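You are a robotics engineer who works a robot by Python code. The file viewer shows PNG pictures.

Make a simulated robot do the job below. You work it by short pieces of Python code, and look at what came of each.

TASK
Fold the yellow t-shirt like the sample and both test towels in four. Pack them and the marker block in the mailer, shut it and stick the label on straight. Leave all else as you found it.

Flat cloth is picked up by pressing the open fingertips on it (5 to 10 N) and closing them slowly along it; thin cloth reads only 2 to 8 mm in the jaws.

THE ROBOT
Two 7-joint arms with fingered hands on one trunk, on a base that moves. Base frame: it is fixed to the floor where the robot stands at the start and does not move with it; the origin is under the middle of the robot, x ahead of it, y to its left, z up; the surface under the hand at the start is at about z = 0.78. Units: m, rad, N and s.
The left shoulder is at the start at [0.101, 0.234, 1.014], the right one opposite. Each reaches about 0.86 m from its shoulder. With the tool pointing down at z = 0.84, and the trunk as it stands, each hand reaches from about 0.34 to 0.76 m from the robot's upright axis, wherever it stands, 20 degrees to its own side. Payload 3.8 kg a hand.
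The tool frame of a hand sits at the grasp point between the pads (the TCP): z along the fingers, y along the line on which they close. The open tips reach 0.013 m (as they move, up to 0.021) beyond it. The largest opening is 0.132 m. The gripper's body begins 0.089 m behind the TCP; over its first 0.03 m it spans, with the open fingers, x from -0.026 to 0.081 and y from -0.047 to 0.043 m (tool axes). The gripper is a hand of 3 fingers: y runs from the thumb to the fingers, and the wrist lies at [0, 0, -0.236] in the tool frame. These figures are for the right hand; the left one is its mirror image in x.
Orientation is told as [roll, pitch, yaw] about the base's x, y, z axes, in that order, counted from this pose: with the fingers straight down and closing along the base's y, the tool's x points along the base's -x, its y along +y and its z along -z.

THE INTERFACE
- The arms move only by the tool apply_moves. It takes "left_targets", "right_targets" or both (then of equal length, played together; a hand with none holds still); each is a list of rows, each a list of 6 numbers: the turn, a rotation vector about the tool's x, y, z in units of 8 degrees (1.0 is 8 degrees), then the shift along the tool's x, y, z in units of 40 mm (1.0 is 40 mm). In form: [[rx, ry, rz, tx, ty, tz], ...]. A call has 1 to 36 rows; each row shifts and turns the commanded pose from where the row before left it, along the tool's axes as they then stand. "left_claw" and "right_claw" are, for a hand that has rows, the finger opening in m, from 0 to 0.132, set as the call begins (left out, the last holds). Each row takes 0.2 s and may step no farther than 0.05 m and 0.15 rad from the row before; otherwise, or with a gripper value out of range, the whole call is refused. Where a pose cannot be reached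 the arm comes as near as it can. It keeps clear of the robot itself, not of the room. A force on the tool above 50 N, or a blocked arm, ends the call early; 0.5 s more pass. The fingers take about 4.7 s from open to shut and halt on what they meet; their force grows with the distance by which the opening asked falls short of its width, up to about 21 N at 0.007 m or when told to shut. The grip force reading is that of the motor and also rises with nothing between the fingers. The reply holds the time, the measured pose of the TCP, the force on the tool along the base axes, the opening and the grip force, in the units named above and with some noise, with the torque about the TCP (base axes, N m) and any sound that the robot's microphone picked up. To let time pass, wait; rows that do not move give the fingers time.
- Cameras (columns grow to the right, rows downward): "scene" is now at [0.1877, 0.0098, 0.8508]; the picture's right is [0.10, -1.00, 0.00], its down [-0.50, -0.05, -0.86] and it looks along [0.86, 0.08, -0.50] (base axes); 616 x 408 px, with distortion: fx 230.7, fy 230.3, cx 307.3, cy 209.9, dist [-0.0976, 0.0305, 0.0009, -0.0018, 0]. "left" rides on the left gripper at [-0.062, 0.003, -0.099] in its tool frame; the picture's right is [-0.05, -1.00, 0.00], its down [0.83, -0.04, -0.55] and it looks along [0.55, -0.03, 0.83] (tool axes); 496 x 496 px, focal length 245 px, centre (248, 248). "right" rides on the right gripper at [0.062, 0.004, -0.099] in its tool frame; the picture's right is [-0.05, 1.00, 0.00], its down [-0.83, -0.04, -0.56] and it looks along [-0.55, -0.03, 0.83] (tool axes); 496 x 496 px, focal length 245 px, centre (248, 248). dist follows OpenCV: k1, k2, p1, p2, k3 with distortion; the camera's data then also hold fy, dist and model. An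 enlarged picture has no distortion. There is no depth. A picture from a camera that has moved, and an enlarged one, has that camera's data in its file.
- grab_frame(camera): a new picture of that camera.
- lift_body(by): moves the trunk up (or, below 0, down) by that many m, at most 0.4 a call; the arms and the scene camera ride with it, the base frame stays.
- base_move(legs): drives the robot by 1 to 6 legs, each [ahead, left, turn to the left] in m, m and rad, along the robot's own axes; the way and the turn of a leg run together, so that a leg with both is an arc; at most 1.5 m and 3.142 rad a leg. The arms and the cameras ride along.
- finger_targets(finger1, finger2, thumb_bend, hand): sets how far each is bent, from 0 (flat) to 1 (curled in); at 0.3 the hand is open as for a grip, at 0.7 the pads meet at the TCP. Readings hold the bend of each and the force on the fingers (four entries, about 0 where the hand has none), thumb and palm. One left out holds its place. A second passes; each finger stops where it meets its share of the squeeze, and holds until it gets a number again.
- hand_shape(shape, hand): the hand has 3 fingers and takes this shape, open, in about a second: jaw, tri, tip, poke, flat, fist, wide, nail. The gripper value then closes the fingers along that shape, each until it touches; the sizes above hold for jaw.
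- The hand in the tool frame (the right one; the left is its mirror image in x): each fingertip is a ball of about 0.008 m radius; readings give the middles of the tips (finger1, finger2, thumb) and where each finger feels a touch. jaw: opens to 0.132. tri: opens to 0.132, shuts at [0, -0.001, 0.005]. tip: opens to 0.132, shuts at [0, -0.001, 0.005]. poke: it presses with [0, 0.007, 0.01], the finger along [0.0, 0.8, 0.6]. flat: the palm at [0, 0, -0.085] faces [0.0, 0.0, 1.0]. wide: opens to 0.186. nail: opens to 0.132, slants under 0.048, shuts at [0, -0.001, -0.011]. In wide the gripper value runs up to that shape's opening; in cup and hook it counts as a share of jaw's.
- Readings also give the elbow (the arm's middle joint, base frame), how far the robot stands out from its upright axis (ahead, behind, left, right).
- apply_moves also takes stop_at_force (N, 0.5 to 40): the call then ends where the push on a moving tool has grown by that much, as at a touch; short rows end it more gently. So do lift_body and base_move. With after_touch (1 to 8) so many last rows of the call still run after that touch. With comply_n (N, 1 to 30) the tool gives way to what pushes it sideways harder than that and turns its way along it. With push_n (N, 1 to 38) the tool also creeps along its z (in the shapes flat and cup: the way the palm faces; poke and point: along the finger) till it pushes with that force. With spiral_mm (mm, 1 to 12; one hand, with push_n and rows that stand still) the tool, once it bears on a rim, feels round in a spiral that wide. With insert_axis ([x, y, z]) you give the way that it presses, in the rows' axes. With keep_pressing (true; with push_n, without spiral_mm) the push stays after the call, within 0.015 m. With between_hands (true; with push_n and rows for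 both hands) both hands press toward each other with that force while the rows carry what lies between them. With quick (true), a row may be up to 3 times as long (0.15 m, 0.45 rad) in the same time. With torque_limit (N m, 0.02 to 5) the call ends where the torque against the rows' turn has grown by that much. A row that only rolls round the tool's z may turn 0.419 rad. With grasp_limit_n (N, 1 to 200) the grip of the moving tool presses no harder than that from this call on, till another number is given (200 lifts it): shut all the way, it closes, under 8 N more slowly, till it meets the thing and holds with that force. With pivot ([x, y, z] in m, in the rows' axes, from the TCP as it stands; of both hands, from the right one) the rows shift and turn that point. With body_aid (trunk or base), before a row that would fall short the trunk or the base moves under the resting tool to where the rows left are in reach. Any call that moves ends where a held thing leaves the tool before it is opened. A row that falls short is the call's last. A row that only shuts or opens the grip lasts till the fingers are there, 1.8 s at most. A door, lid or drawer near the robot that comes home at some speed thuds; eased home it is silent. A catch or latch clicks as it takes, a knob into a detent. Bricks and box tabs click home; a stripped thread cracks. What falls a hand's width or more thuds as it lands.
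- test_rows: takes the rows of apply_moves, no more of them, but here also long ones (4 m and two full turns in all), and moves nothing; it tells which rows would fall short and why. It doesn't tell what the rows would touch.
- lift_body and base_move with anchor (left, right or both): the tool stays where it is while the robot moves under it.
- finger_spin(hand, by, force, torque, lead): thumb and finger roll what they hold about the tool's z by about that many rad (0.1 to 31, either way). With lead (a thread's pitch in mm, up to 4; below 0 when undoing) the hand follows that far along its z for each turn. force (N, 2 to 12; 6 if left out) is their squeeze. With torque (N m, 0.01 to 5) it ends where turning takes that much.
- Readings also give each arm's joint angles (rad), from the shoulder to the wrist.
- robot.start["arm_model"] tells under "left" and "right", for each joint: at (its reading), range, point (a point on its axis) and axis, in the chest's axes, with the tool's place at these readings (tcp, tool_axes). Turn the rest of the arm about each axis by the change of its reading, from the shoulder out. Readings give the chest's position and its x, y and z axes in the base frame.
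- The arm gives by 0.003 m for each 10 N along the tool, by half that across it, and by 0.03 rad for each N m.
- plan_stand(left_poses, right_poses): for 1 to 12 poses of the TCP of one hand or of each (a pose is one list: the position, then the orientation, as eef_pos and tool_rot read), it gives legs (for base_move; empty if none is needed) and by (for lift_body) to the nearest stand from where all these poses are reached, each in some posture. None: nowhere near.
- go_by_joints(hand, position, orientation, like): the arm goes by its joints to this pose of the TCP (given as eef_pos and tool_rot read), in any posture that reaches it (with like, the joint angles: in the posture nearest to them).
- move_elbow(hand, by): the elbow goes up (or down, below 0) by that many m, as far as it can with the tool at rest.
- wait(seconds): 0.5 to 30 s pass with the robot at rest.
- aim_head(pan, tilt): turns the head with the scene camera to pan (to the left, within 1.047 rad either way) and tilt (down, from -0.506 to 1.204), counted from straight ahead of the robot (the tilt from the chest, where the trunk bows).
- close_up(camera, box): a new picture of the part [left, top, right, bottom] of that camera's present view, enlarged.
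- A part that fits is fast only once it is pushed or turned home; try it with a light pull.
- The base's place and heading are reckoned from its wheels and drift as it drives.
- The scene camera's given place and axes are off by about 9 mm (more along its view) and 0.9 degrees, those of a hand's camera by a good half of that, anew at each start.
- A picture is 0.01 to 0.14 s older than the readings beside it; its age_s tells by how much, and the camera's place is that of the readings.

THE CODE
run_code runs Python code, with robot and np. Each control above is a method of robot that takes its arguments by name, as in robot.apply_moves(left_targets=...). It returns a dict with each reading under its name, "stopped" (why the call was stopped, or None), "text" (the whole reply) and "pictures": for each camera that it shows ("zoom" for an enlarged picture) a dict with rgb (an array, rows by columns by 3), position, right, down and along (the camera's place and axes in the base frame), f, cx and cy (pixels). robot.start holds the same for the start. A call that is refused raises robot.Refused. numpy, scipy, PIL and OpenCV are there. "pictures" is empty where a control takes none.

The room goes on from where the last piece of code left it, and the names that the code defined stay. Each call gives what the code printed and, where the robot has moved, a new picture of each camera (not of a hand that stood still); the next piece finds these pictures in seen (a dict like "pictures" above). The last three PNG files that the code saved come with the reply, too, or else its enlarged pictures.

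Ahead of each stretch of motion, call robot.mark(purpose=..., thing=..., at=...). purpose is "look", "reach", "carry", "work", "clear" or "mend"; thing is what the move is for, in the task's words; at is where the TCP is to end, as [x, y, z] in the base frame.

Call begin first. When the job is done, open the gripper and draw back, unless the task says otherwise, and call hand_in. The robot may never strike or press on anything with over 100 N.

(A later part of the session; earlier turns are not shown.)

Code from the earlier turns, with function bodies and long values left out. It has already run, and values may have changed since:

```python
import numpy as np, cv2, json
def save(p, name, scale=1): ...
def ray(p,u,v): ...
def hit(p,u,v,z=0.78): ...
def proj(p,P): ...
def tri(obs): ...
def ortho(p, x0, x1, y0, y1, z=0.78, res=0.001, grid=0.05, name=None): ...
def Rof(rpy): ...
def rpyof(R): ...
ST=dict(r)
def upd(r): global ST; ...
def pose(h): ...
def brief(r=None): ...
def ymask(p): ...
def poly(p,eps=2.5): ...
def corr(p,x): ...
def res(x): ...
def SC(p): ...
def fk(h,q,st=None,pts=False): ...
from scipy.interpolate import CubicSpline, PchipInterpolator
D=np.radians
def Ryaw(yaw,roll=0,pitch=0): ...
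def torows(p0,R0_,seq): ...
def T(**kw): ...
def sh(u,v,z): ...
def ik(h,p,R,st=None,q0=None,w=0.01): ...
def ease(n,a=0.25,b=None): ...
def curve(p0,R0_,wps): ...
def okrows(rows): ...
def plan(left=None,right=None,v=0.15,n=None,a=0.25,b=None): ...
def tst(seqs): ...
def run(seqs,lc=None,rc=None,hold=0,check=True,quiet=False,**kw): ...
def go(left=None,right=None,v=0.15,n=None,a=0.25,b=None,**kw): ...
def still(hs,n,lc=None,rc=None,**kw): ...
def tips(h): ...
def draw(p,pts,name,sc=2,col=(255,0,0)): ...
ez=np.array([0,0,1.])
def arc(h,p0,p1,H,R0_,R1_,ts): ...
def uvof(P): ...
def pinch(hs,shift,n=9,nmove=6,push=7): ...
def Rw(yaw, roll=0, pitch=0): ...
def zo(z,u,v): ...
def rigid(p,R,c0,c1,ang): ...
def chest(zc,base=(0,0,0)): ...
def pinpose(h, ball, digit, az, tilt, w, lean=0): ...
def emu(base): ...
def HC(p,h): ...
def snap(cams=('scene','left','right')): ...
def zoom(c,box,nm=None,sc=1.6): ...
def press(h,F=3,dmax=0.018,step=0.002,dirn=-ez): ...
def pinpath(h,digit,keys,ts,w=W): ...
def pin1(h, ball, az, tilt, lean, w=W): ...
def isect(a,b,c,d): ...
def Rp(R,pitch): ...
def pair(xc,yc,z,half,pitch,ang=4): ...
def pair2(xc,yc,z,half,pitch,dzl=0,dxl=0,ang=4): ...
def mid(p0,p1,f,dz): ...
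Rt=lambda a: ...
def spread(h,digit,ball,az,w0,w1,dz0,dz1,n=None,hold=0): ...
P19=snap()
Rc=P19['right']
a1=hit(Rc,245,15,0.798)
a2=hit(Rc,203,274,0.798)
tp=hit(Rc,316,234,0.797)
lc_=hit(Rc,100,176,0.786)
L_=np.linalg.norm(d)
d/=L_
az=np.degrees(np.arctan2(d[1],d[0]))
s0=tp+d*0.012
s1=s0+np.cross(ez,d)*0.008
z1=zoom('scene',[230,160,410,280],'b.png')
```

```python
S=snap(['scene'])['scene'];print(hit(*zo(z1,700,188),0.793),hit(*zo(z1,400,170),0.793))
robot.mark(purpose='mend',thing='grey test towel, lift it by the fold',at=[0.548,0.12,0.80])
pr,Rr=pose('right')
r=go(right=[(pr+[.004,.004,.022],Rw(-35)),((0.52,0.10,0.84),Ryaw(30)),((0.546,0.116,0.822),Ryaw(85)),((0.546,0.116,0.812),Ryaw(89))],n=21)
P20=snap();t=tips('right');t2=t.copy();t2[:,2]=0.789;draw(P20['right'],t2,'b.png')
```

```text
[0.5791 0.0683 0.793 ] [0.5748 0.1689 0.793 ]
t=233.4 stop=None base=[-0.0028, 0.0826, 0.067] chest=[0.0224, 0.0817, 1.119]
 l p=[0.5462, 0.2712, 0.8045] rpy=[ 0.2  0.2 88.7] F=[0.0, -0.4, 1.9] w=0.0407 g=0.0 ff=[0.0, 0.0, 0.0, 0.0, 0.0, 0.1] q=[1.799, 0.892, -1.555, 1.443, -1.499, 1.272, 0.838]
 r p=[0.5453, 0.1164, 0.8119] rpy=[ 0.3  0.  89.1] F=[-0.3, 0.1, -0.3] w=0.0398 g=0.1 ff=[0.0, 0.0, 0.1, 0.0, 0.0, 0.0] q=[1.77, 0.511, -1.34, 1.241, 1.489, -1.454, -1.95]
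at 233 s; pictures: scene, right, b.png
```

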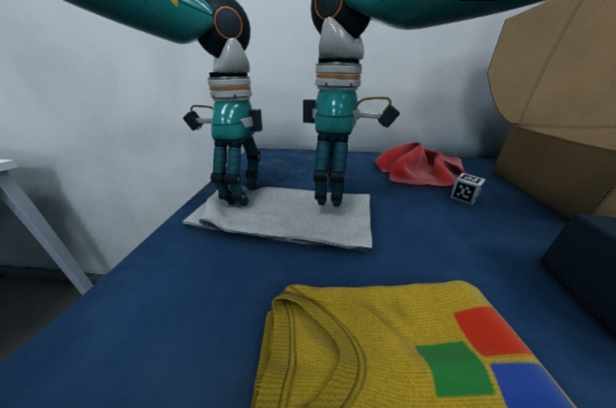

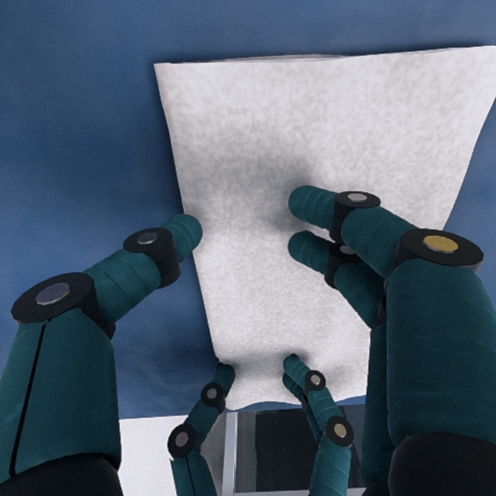

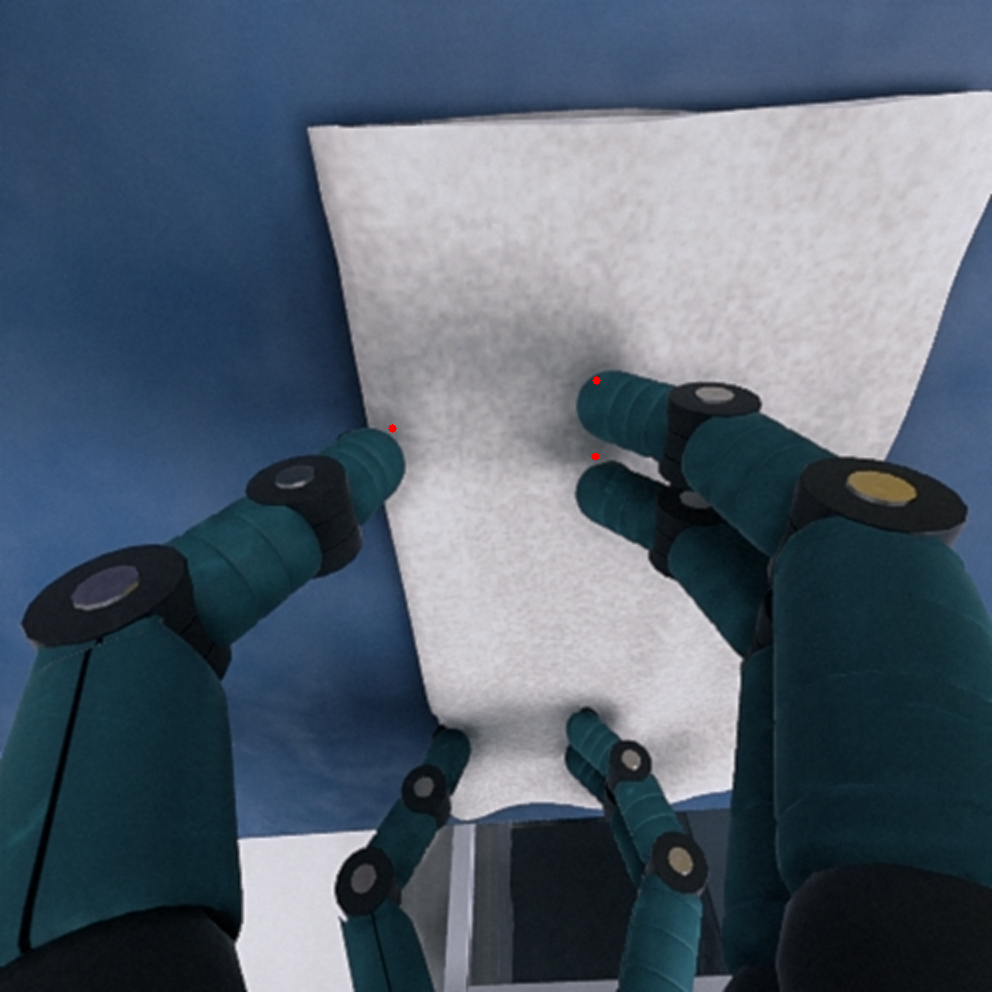

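```python
r=go(left=[((0.544,0.271,0.813),None),((0.540,0.271,0.806),None)],right=[((0.543,0.116,0.806),None),((0.542,0.116,0.799),None)],n=4,quiet=True)
pinch(['left','right'],{'left':[-0.014,0,0],'right':[-0.014,0,0]},n=10,nmove=7,push=7)
pl,Rl=pose('left');pr,Rr=pose('right')
r=go(left=[(pl+[-.015,0,.05],None),((0.485,0.275,0.925),Ryaw(92))],right=[(pr+[-.015,0,.05],None),((0.493,0.121,0.92),Ryaw(92))],n=9)
z1=zoom('scene',[130,80,410,280],'b.png')
```

```text
t=235.9 stop=None base=[-0.0028, 0.0826, 0.067] chest=[0.0217, 0.0816, 1.1193]
 l p=[0.5395, 0.2713, 0.8033] rpy=[ 0.2  0.1 88.7] F=[0.2, 0.6, 6.2] w=0.0384 g=0.1 ff=[0.0, 0.0, 0.0, 0.0, 0.1, 0.0] q=[1.794, 0.902, -1.555, 1.473, -1.51, 1.269, 0.857]
 r p=[0.5423, 0.1171, 0.796] rpy=[ 0.4 -0.1 89.1] F=[0.0, -1.0, 6.5] w=0.04 g=0.1 ff=[0.0, 0.0, 0.0, 0.0, 0.0, 0.0] q=[1.745, 0.499, -1.347, 1.234, 1.471, -1.435, -1.951]
t=238.4 stop=None base=[-0.0028, 0.0826, 0.067] chest=[0.0219, 0.0816, 1.1192]
 l p=[0.5256, 0.2705, 0.8034] rpy=[ 0.1  0.3 88.6] F=[-0.8, -0.5, 6.4] w=0.0034 g=21.3 ff=[0.0, 0.0, 0.0, 0.0, 0.1, 0.0] q=[1.792, 0.932, -1.559, 1.546, -1.522, 1.26, 0.901]
 r p=[0.5273, 0.1179, 0.7964] rpy=[ 0.3 -0.2 89.2] F=[-1.2, 0.7, 4.5] w=0.0045 g=21.2 ff=[0.0, 0.0, 0.1, 0.1, 0.0, 0.0] q=[1.738, 0.52, -1.347, 1.312, 1.461, -1.436, -1.894]
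left [[-0.0117, 0.0069, 0.005], [0.0111, 0.008, 0.0052], [-0.0008, -0.0131, 0.0043]]
right [[0.0121, 0.0066, 0.0047], [-0.0125, 0.0081, 0.0048], [0.0003, -0.0128, 0.0046]]
t=240.7 stop=None base=[-0.0028, 0.0826, 0.067] chest=[0.0228, 0.0817, 1.1189]
 l p=[0.4852, 0.2747, 0.9221] rpy=[ 0.   0.1 92. ] F=[-0.1, -2.9, 0.2] w=0.0025 g=20.9 ff=[0.0, 0.1, 0.0, 0.0, 0.0, 0.0] q=[1.958, 1.107, -1.459, 1.782, -1.395, 1.445, 1.052]
 r p=[0.4939, 0.1204, 0.9172] rpy=[-0.2  0.1 92.2] F=[-0.2, 2.6, -0.6] w=0.0039 g=21.0 ff=[0.0, 0.1, 0.0, 0.0, 0.0, 0.0] q=[1.899, 0.62, -1.244, 1.522, 1.595, -1.614, -1.799]
at 241 s; pictures: scene, right, left, b.png
```

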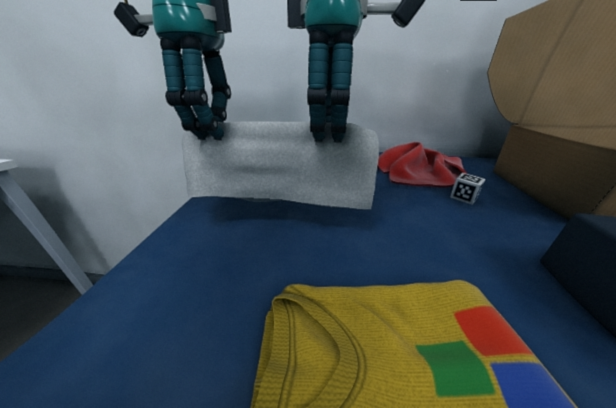

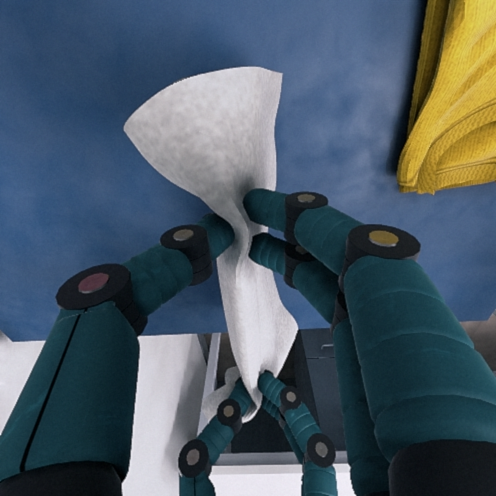

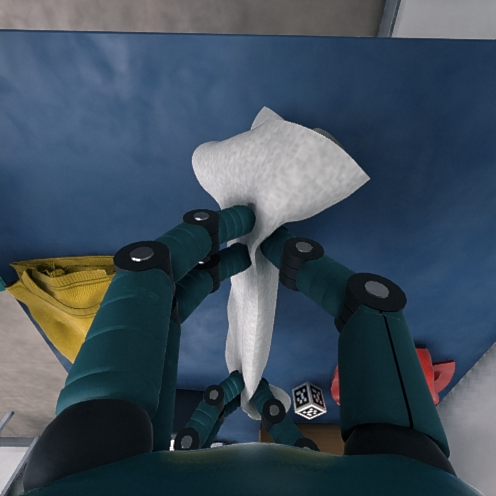

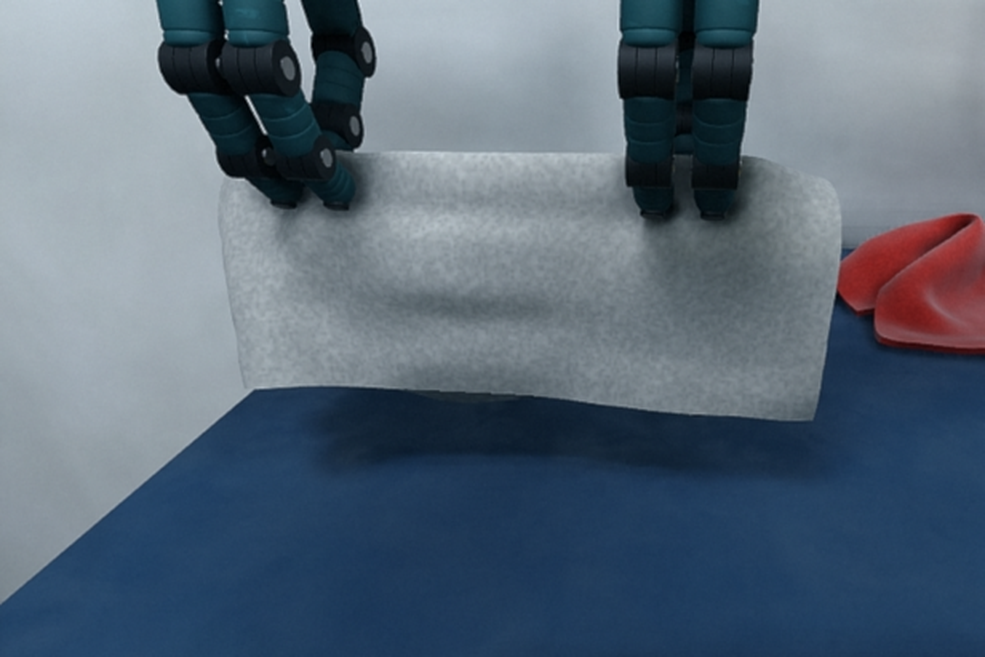

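```python
P=snap(['scene','left','right'])
save(P['scene'],'a.png',1.8); save(P['left'],'b.png',1.6); save(P['right'],'c.png',1.6)
print(pose('left'),pose('right'))
import inspect
```

```text
(array([0.4852, 0.2747, 0.9221]), array([[ 0.0352, -0.9994,  0.0001],
       [-0.9994, -0.0352, -0.002 ],
       [ 0.002 , -0.    , -1.    ]])) (array([0.4939, 0.1204, 0.9172]), array([[ 0.0382, -0.9993,  0.0031],
       [-0.9993, -0.0382, -0.0019],
       [ 0.002 , -0.003 , -1.    ]]))
at 242 s; pictures: a.png, b.png, c.png
```

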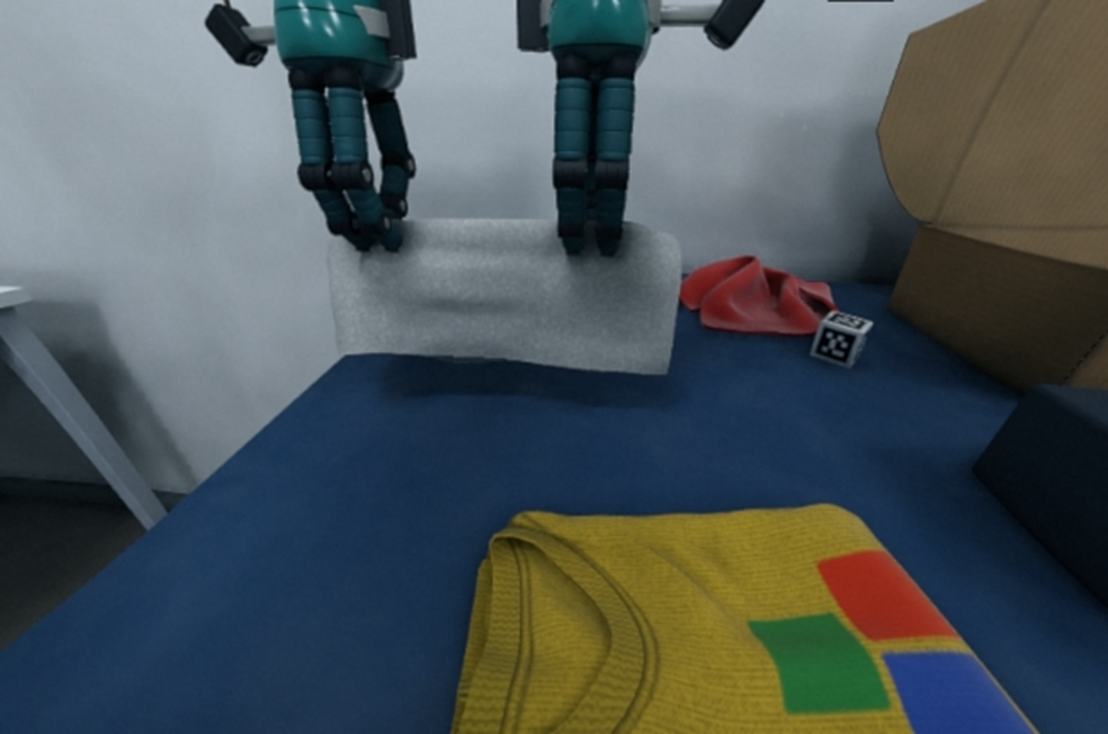

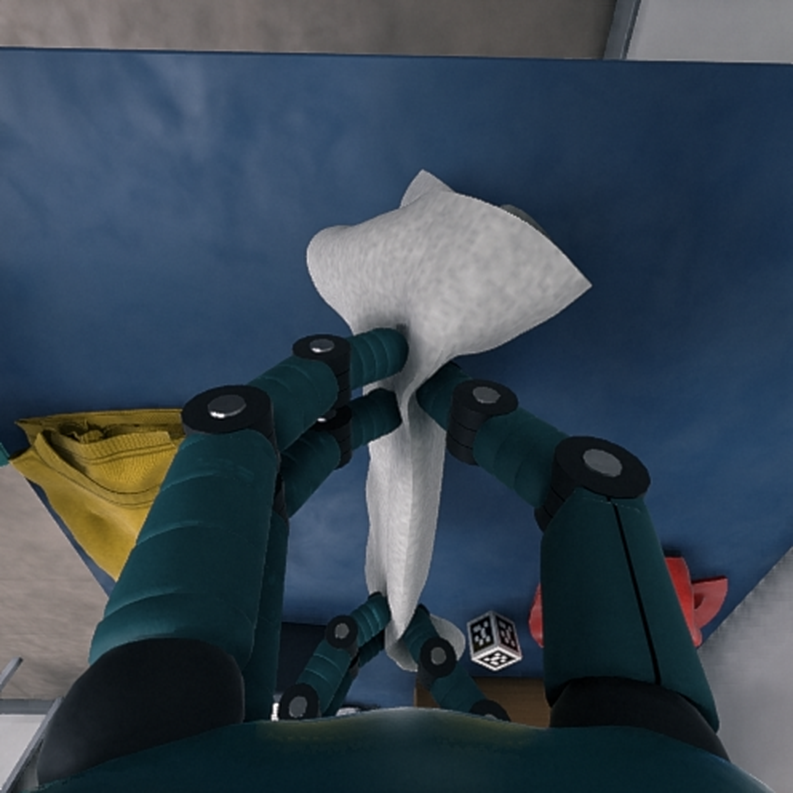

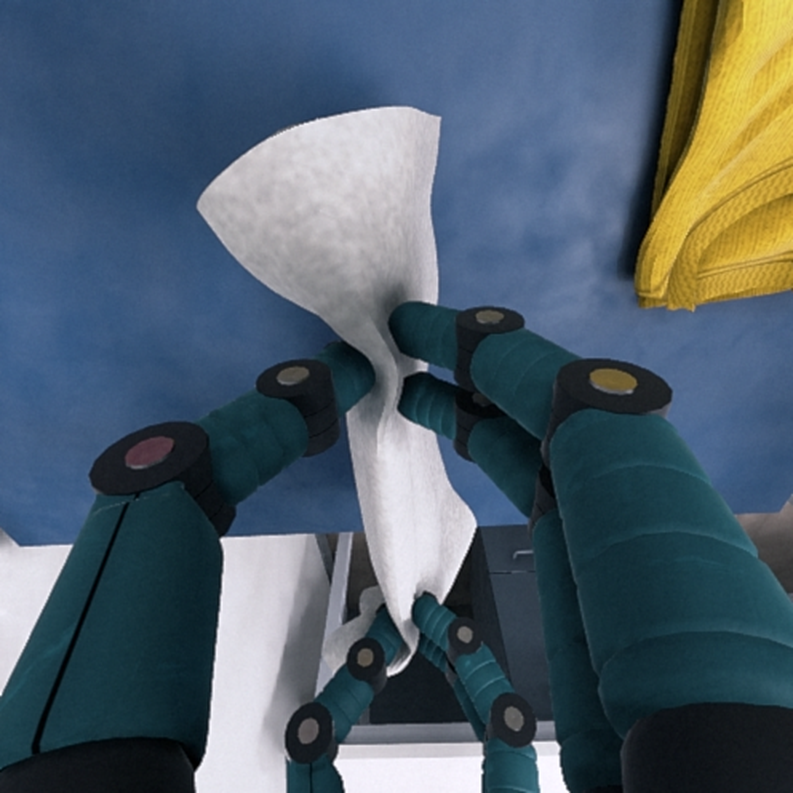

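```python
z1=zoom('scene',[170,110,280,220],'a.png',1.6)
z2=zoom('left',[170,80,390,300],'b.png',1.6)
z3=zoom('scene',[290,110,400,220],'c.png',1.6)
print(ST['left_force'] if 'left_force' in ST else ST.keys())
```

```text
[-0.1, -2.9, 0.2]
at 242 s; pictures: a.png, b.png, c.png
```

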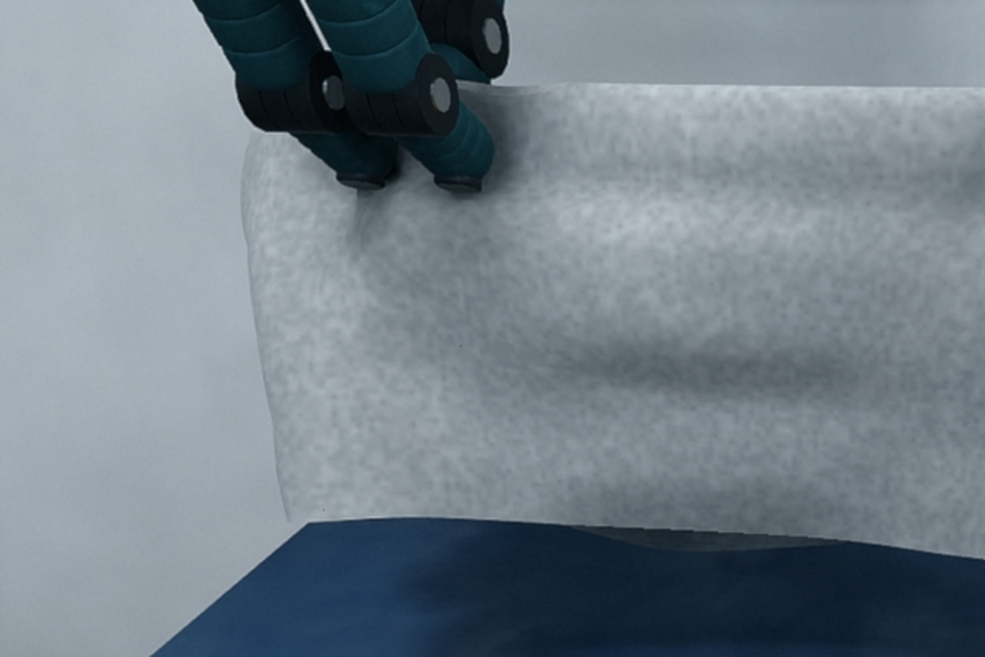

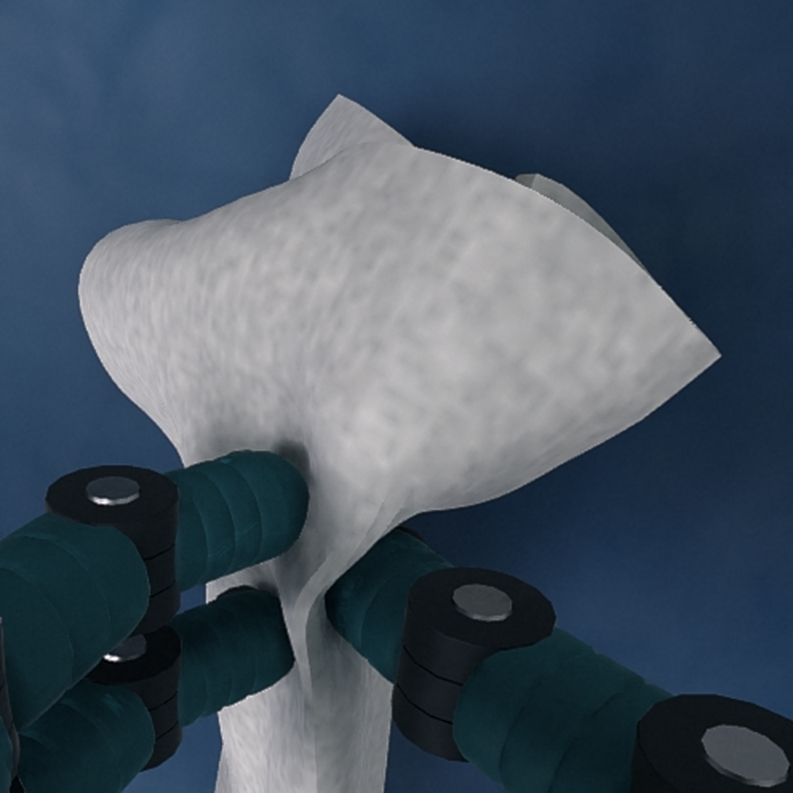

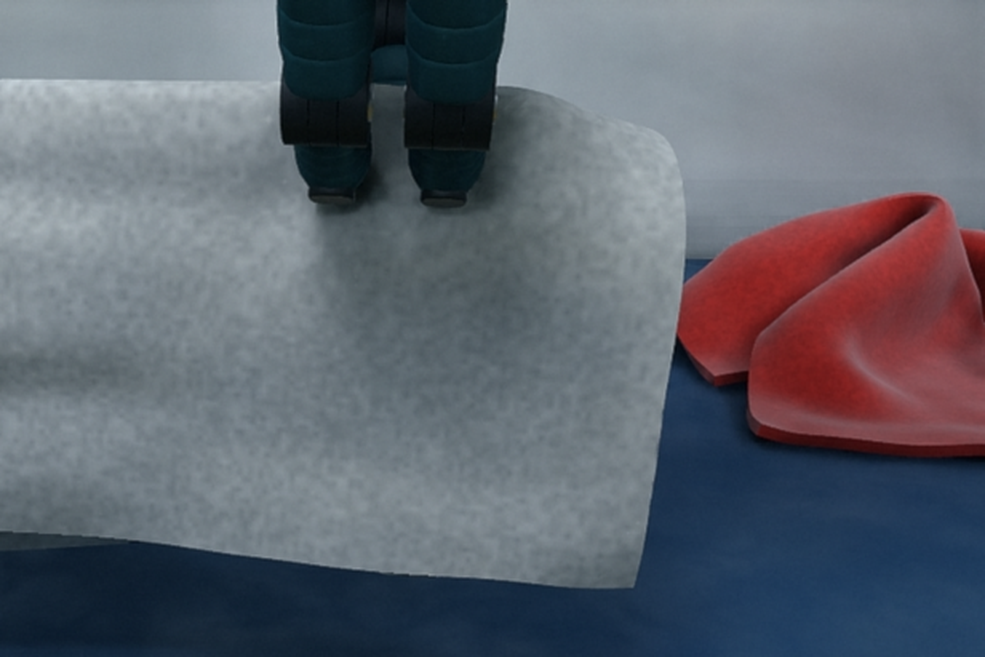

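```python
pl,Rl=pose('left');pr,Rr=pose('right')
ex=np.array([np.cos(D(3.3)),np.sin(D(3.3)),0])
K=np.array([[0,0],[0.012,-0.027],[0.04,-0.049],[0.08,-0.069],[0.12,-0.089],[0.145,-0.103]])
f=PchipInterpolator(np.linspace(0,1,len(K)),K)
ts=ease(14)
sq={'left':[(pl+ex*k[0]+ez*k[1]+np.array([0,-0.001*t,0]),Rl) for k,t in zip(f(ts),ts)],'right':[(pr+ex*k[0]+ez*k[1]+np.array([0,0.002*t,0]),Rr) for k,t in zip(f(ts),ts)]}
print(tst(sq))
robot.mark(purpose='work',thing='grey test towel',at=list(map(float,sq['right'][-1][0])))
r=run(sq)
```

```text
['every row is in reach']
t=245.6 stop=None base=[-0.0028, 0.0826, 0.067] chest=[0.0221, 0.0816, 1.1202]
 l p=[0.6303, 0.2835, 0.8184] rpy=[ 0.1  0.  91.9] F=[-0.3, -1.7, 0.3] w=0.0025 g=21.2 ff=[0.1, 0.1, 0.0, 0.0, 0.0, 0.0] q=[1.815, 0.674, -1.506, 0.894, -1.433, 1.363, 0.56]
 r p=[0.6364, 0.1289, 0.8138] rpy=[-0.3  0.1 92.2] F=[-0.4, 1.5, -0.3] w=0.0038 g=21.0 ff=[0.1, 0.0, 0.0, 0.1, 0.0, 0.0] q=[1.894, 0.047, -1.319, 0.124, 1.557, -1.438, -2.646]
at 246 s; pictures: scene, right, left
```

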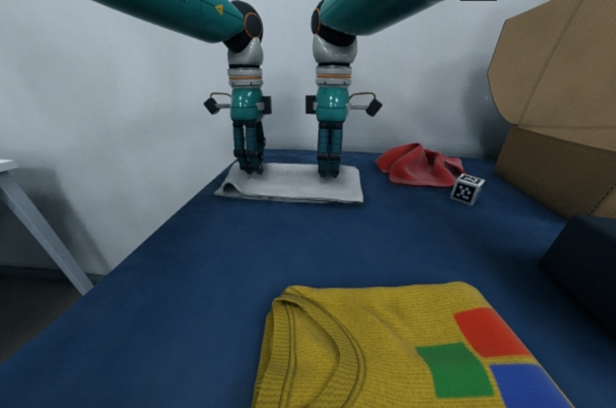

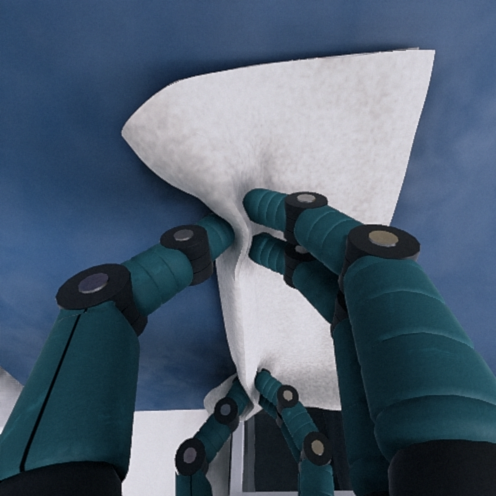

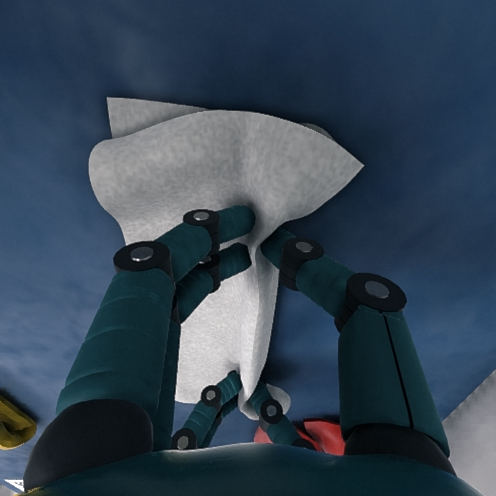

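```python
z1=zoom('scene',[205,140,295,210],'a.png',1.6)
z2=zoom('left',[70,60,250,240],'b.png',1.6)
z3=zoom('left',[220,70,380,230],'c.png',1.6)
```

```text
at 246 s; pictures: a.png, b.png, c.png
```

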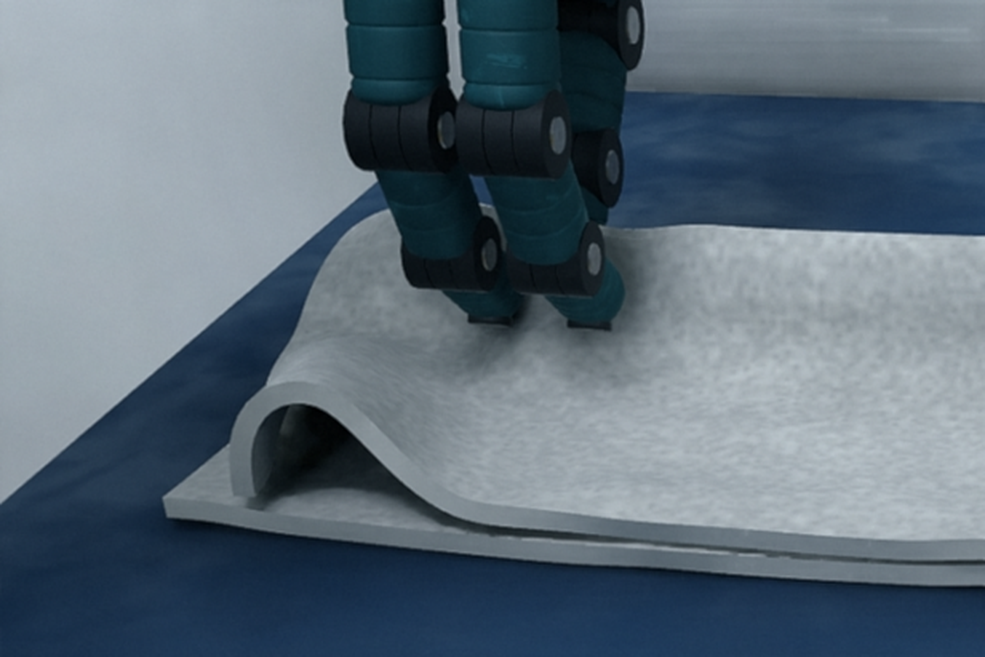

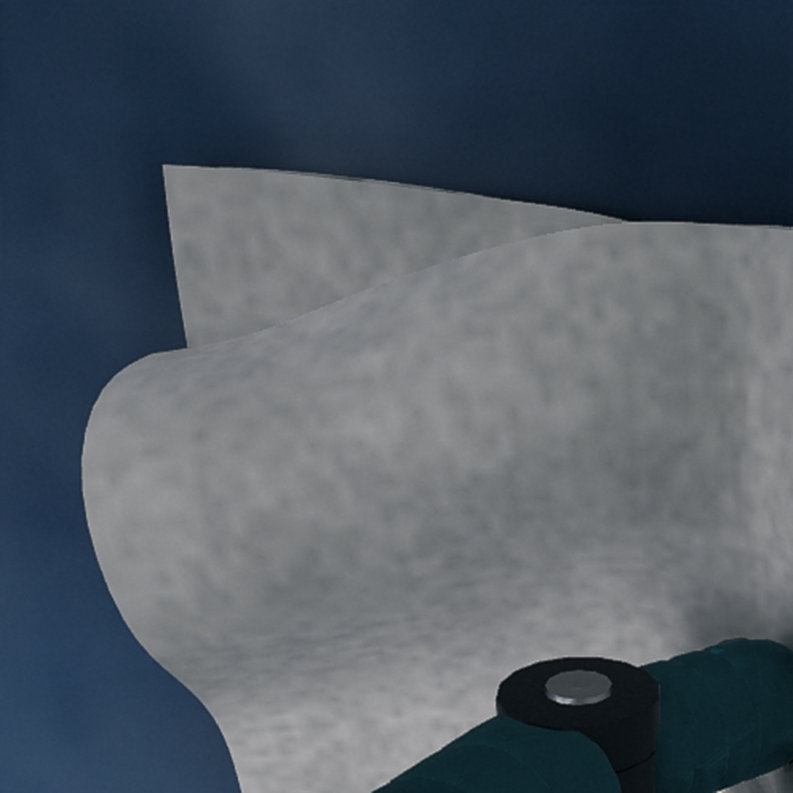

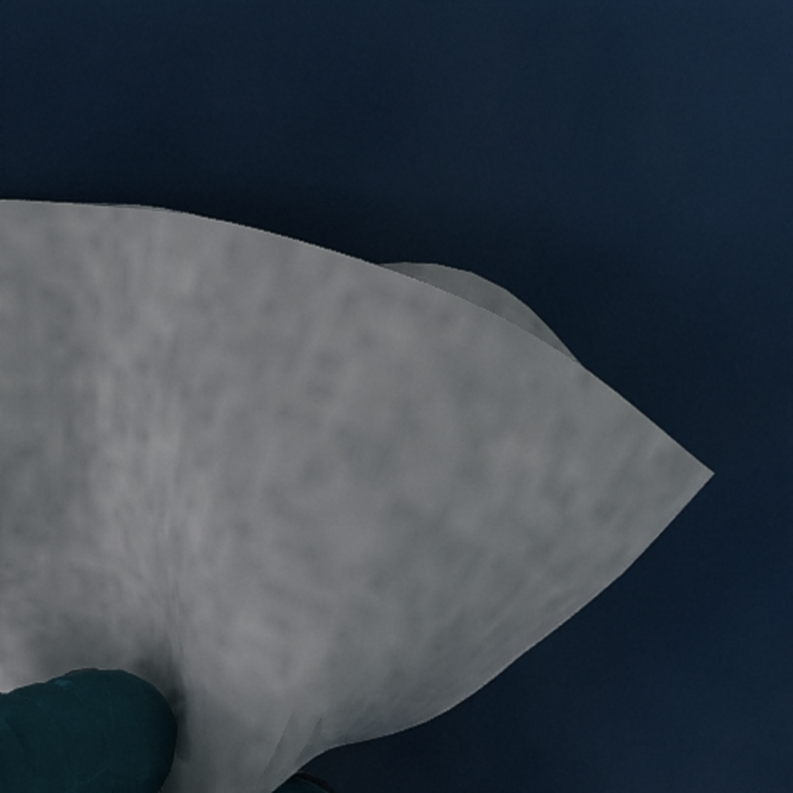

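```python
pl,Rl=pose('left');pr,Rr=pose('right')
robot.mark(purpose='clear',thing='grey test towel',at=list(map(float,pr+[-0.02,0,0.07])))
zs=[0,0,0,0.001,0.003,0.008,0.018,0.034,0.052,0.065,0.07]
sq={'left':[(pl+ez*z+np.array([-0.3*max(0,z-0.01),0,0]),Rl) for z in zs],'right':[(pr+ez*z+np.array([-0.3*max(0,z-0.01),0,0]),Rr) for z in zs]}
r=run(sq,lc=0.04,rc=0.04)
z1=zoom('scene',[200,130,380,250],'a.png',1.6)
```

```text
t=248.8 stop=None base=[-0.0028, 0.0826, 0.067] chest=[0.0224, 0.0815, 1.1194]
 l p=[0.6121, 0.2832, 0.8892] rpy=[ 0.  0. 92.] F=[-0.4, 0.0, 0.5] w=0.0398 g=0.1 ff=[0.0, 0.1, 0.1, 0.0, 0.1, 0.1] q=[1.915, 0.796, -1.482, 1.087, -1.405, 1.457, 0.656]
 r p=[0.6204, 0.1296, 0.884] rpy=[-0.3  0.1 92.2] F=[-0.3, -0.1, -0.4] w=0.0399 g=0.1 ff=[0.0, 0.0, 0.0, 0.0, 0.0, 0.1] q=[1.943, 0.33, -1.319, 0.696, 1.581, -1.545, -2.335]
at 249 s; pictures: scene, right, left, a.png
```

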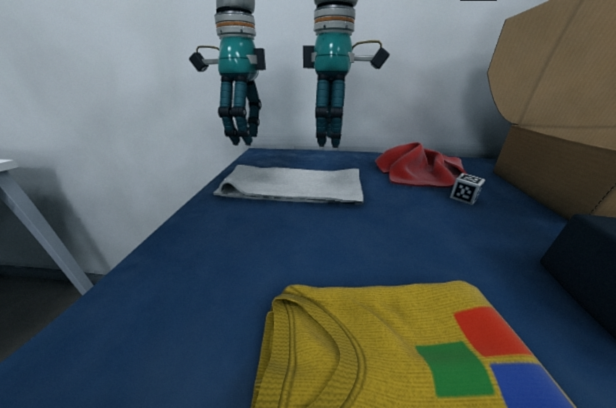

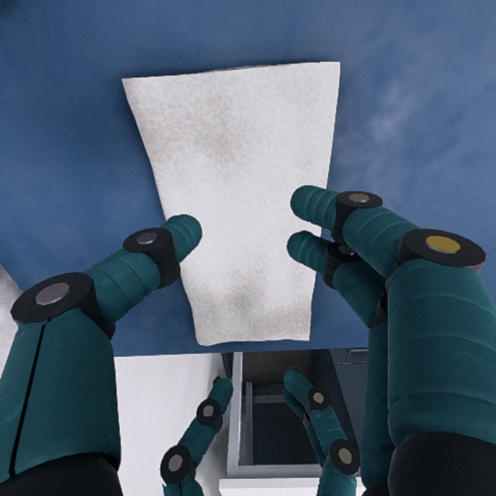

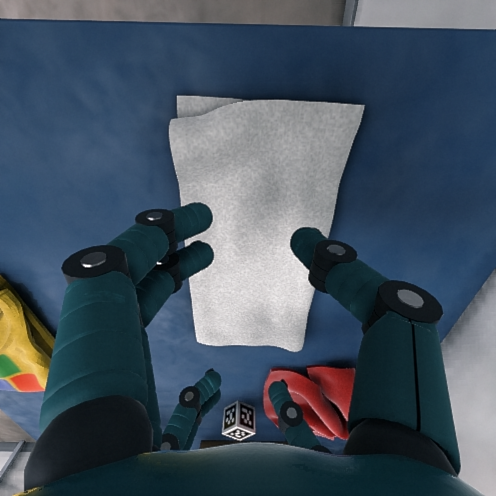

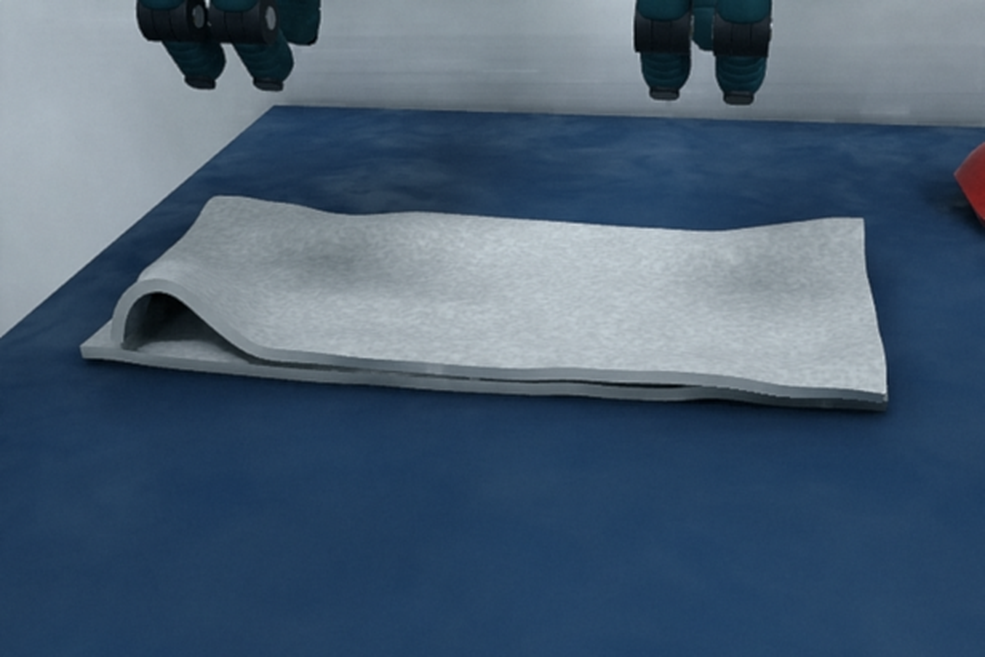

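```python
P=snap()
zl=zoom('left',[150,70,270,190],'b.png',1.6)
zs_=zoom('scene',[205,150,275,210],'c.png',1.6)
o1=ortho(P['left'],0.48,0.72,0.02,0.40,z=0.787,res=0.0005)
o2=ortho(P['right'],0.48,0.72,0.02,0.40,z=0.787,res=0.0005)
save(np.vstack([o1,o2]),'a.png')
print(tips('left'))
```

```text
[[0.5834 0.294  0.8845]
 [0.5849 0.2702 0.8842]
 [0.6408 0.2841 0.8849]]
at 249 s; pictures: b.png, c.png, a.png
```

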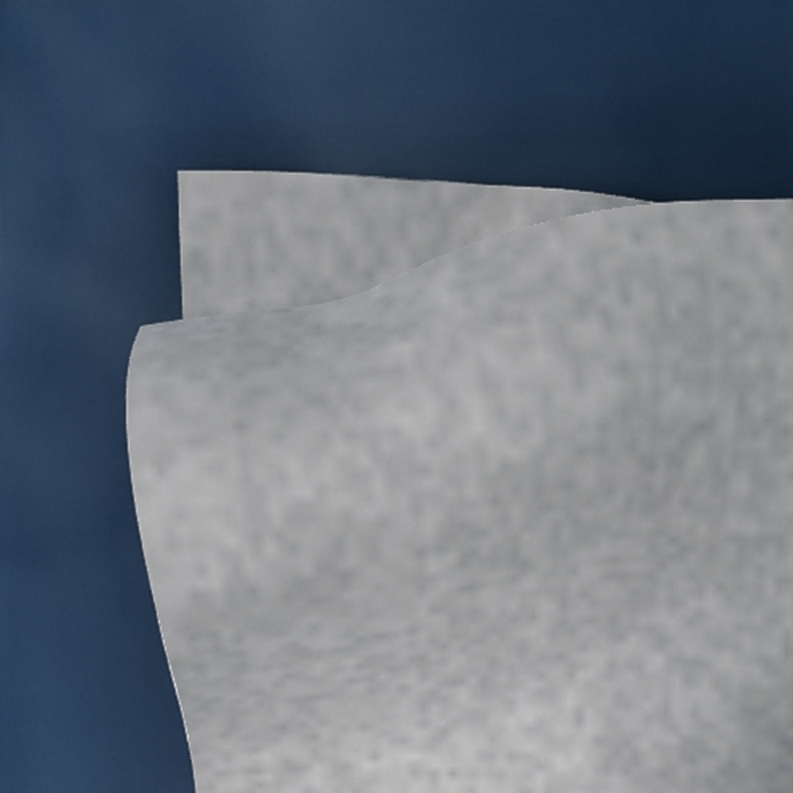

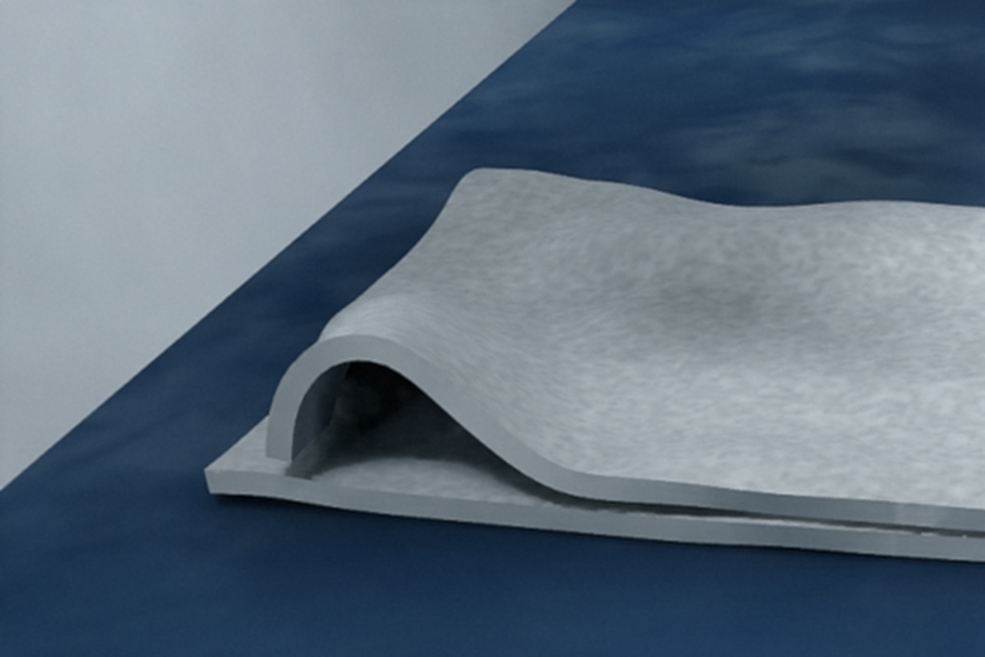

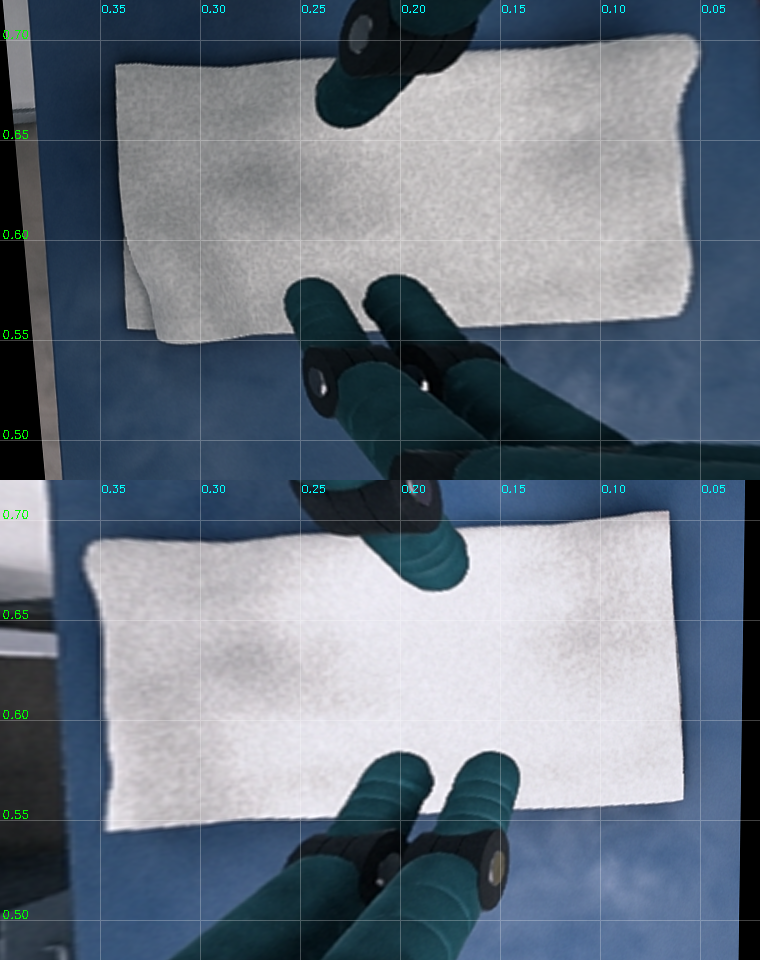

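```python
def onx(z,u,v,x):
    uu,vv=u/z['sc'],v/z['sc']
    a=np.array(z['position']);b=hit(z,uu,vv,0.7)
    return a+(b-a)*(x-a[0])/(b[0]-a[0])
for nm,(u,v) in dict(corner=(205,472),legin=(292,470),apexin=(360,362),apexout=(360,336),base=(560,490)).items(): print(nm,onx(zs_,u,v,0.554).round(4))
print(hit(zl,178/1.6,171/1.6,0.7853), hit(zl,140/1.6,326/1.6,0.797))
keys=[(0.533,0.314,0.800),(0.545,0.315,0.7945),(0.560,0.317,0.7945),(0.562,0.328,0.797),(0.556,0.340,0.801),(0.535,0.346,0.808)]
LP=[pin1('left',k,12,25,-25,w=0.04) for k in keys]
print(T(left=LP))
PIN=(np.array([0.6315,0.0985,0.83]),Ryaw(182.5))
print(T(left=LP+[(np.array([0.56,0.30,0.86]),Ryaw(130)),PIN,(PIN[0]-ez*0.03,PIN[1])]))
print(T(right=[(np.array([0.61,-0.11,0.92]),Ryaw(0))]))
print([ (j['range']) for j in robot.start['arm_model']['left']['joints']] if 'joints' in robot.start['arm_model']['left'] else robot.start['arm_model']['left'].keys())
```

```text
corner [0.554  0.3395 0.784 ]
legin [0.554  0.3226 0.7859]
apexin [0.554  0.3057 0.8077]
apexout [0.554  0.3048 0.8125]
base [0.554  0.2731 0.7865]
[0.5558 0.3361 0.7853] [0.5537 0.3224 0.797 ]
every row is in reach
left fingertips at the last pose, as now bent (base frame): [[0.535, 0.346, 0.813], [0.54, 0.325, 0.823], [0.585, 0.357, 0.841]]
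left hand would fall short: row 8, 9 (row 8: the arm would meet the other arm; short by 0.114 m and 0.471 rad; the last pose is in reach with the trunk moved by -0.25 m; with body_aid the robot looks for a place from which the rows are in reach)
left fingertips at the last pose, as now bent (base frame): [[0.621, 0.07, 0.794], [0.645, 0.072, 0.794], [0.631, 0.128, 0.796]]
every row is in reach
right fingertips at the last pose, as now bent (base frame): [[0.598, -0.081, 0.914], [0.622, -0.082, 0.915], [0.609, -0.139, 0.916]]
dict_keys(['at', 'range', 'point', 'axis', 'slides', 'tcp', 'tool_axes'])
at 249 s; pictures: scene
```

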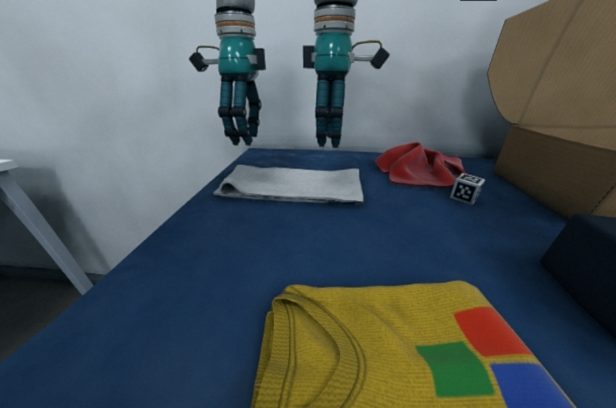

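```python
print(robot.start['arm_model']['left']['range'])
keys=[(0.532,0.305,0.803),(0.546,0.305,0.7955),(0.561,0.308,0.7950),(0.563,0.322,0.7965),(0.559,0.337,0.799),(0.549,0.348,0.802),(0.533,0.350,0.808)]
LP=[pin1('left',k,12,25,-25,w=0.04) for k in keys]
robot.mark(purpose='mend',thing='grey test towel (arched corner)',at=list(map(float,LP[4][0])))
RH=(np.array([0.61,-0.11,0.92]),Ryaw(0))
mid=pin1('left',(0.535,0.303,0.835),12,25,-25,w=0.04)
r=go(left=[(mid[0],None),LP[0]],right=[RH],n=16,rc=0.036)
print(tips('left'))
z1=zoom('scene',[195,140,285,215],'a.png',1.6)
```

```text
[[-1.15192, 2.96706], [-0.40143, 2.56563], [-2.56563, 2.56563], [0.03491, 2.51327], [-2.86234, 2.86234], [-2.00713, 2.00713], [-3.00197, 3.00197]]
t=252.4 stop=None base=[-0.0028, 0.0826, 0.067] chest=[0.0226, 0.0816, 1.1191]
 l p=[0.556, 0.3061, 0.8281] rpy=[-24.8  25.1 102.1] F=[-0.4, -0.1, 0.2] w=0.0398 g=0.0 ff=[0.2, 0.1, 0.0, 0.0, 0.1, 0.0] q=[1.576, 1.302, -1.452, 1.915, -2.0, 0.689, 1.435]
 r p=[0.6097, -0.1094, 0.9195] rpy=[-0.1 -0.1 -0.3] F=[-0.2, 0.0, -0.2] w=0.0364 g=0.0 ff=[0.0, 0.0, 0.0, 0.0, 0.0, 0.0] q=[1.815, 1.026, -1.283, 1.316, 1.648, -1.574, -0.803]
[[0.532  0.3049 0.8085]
 [0.5373 0.284  0.8186]
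 [0.5825 0.3152 0.8355]]
at 252 s; pictures: scene, right, left, a.png
```

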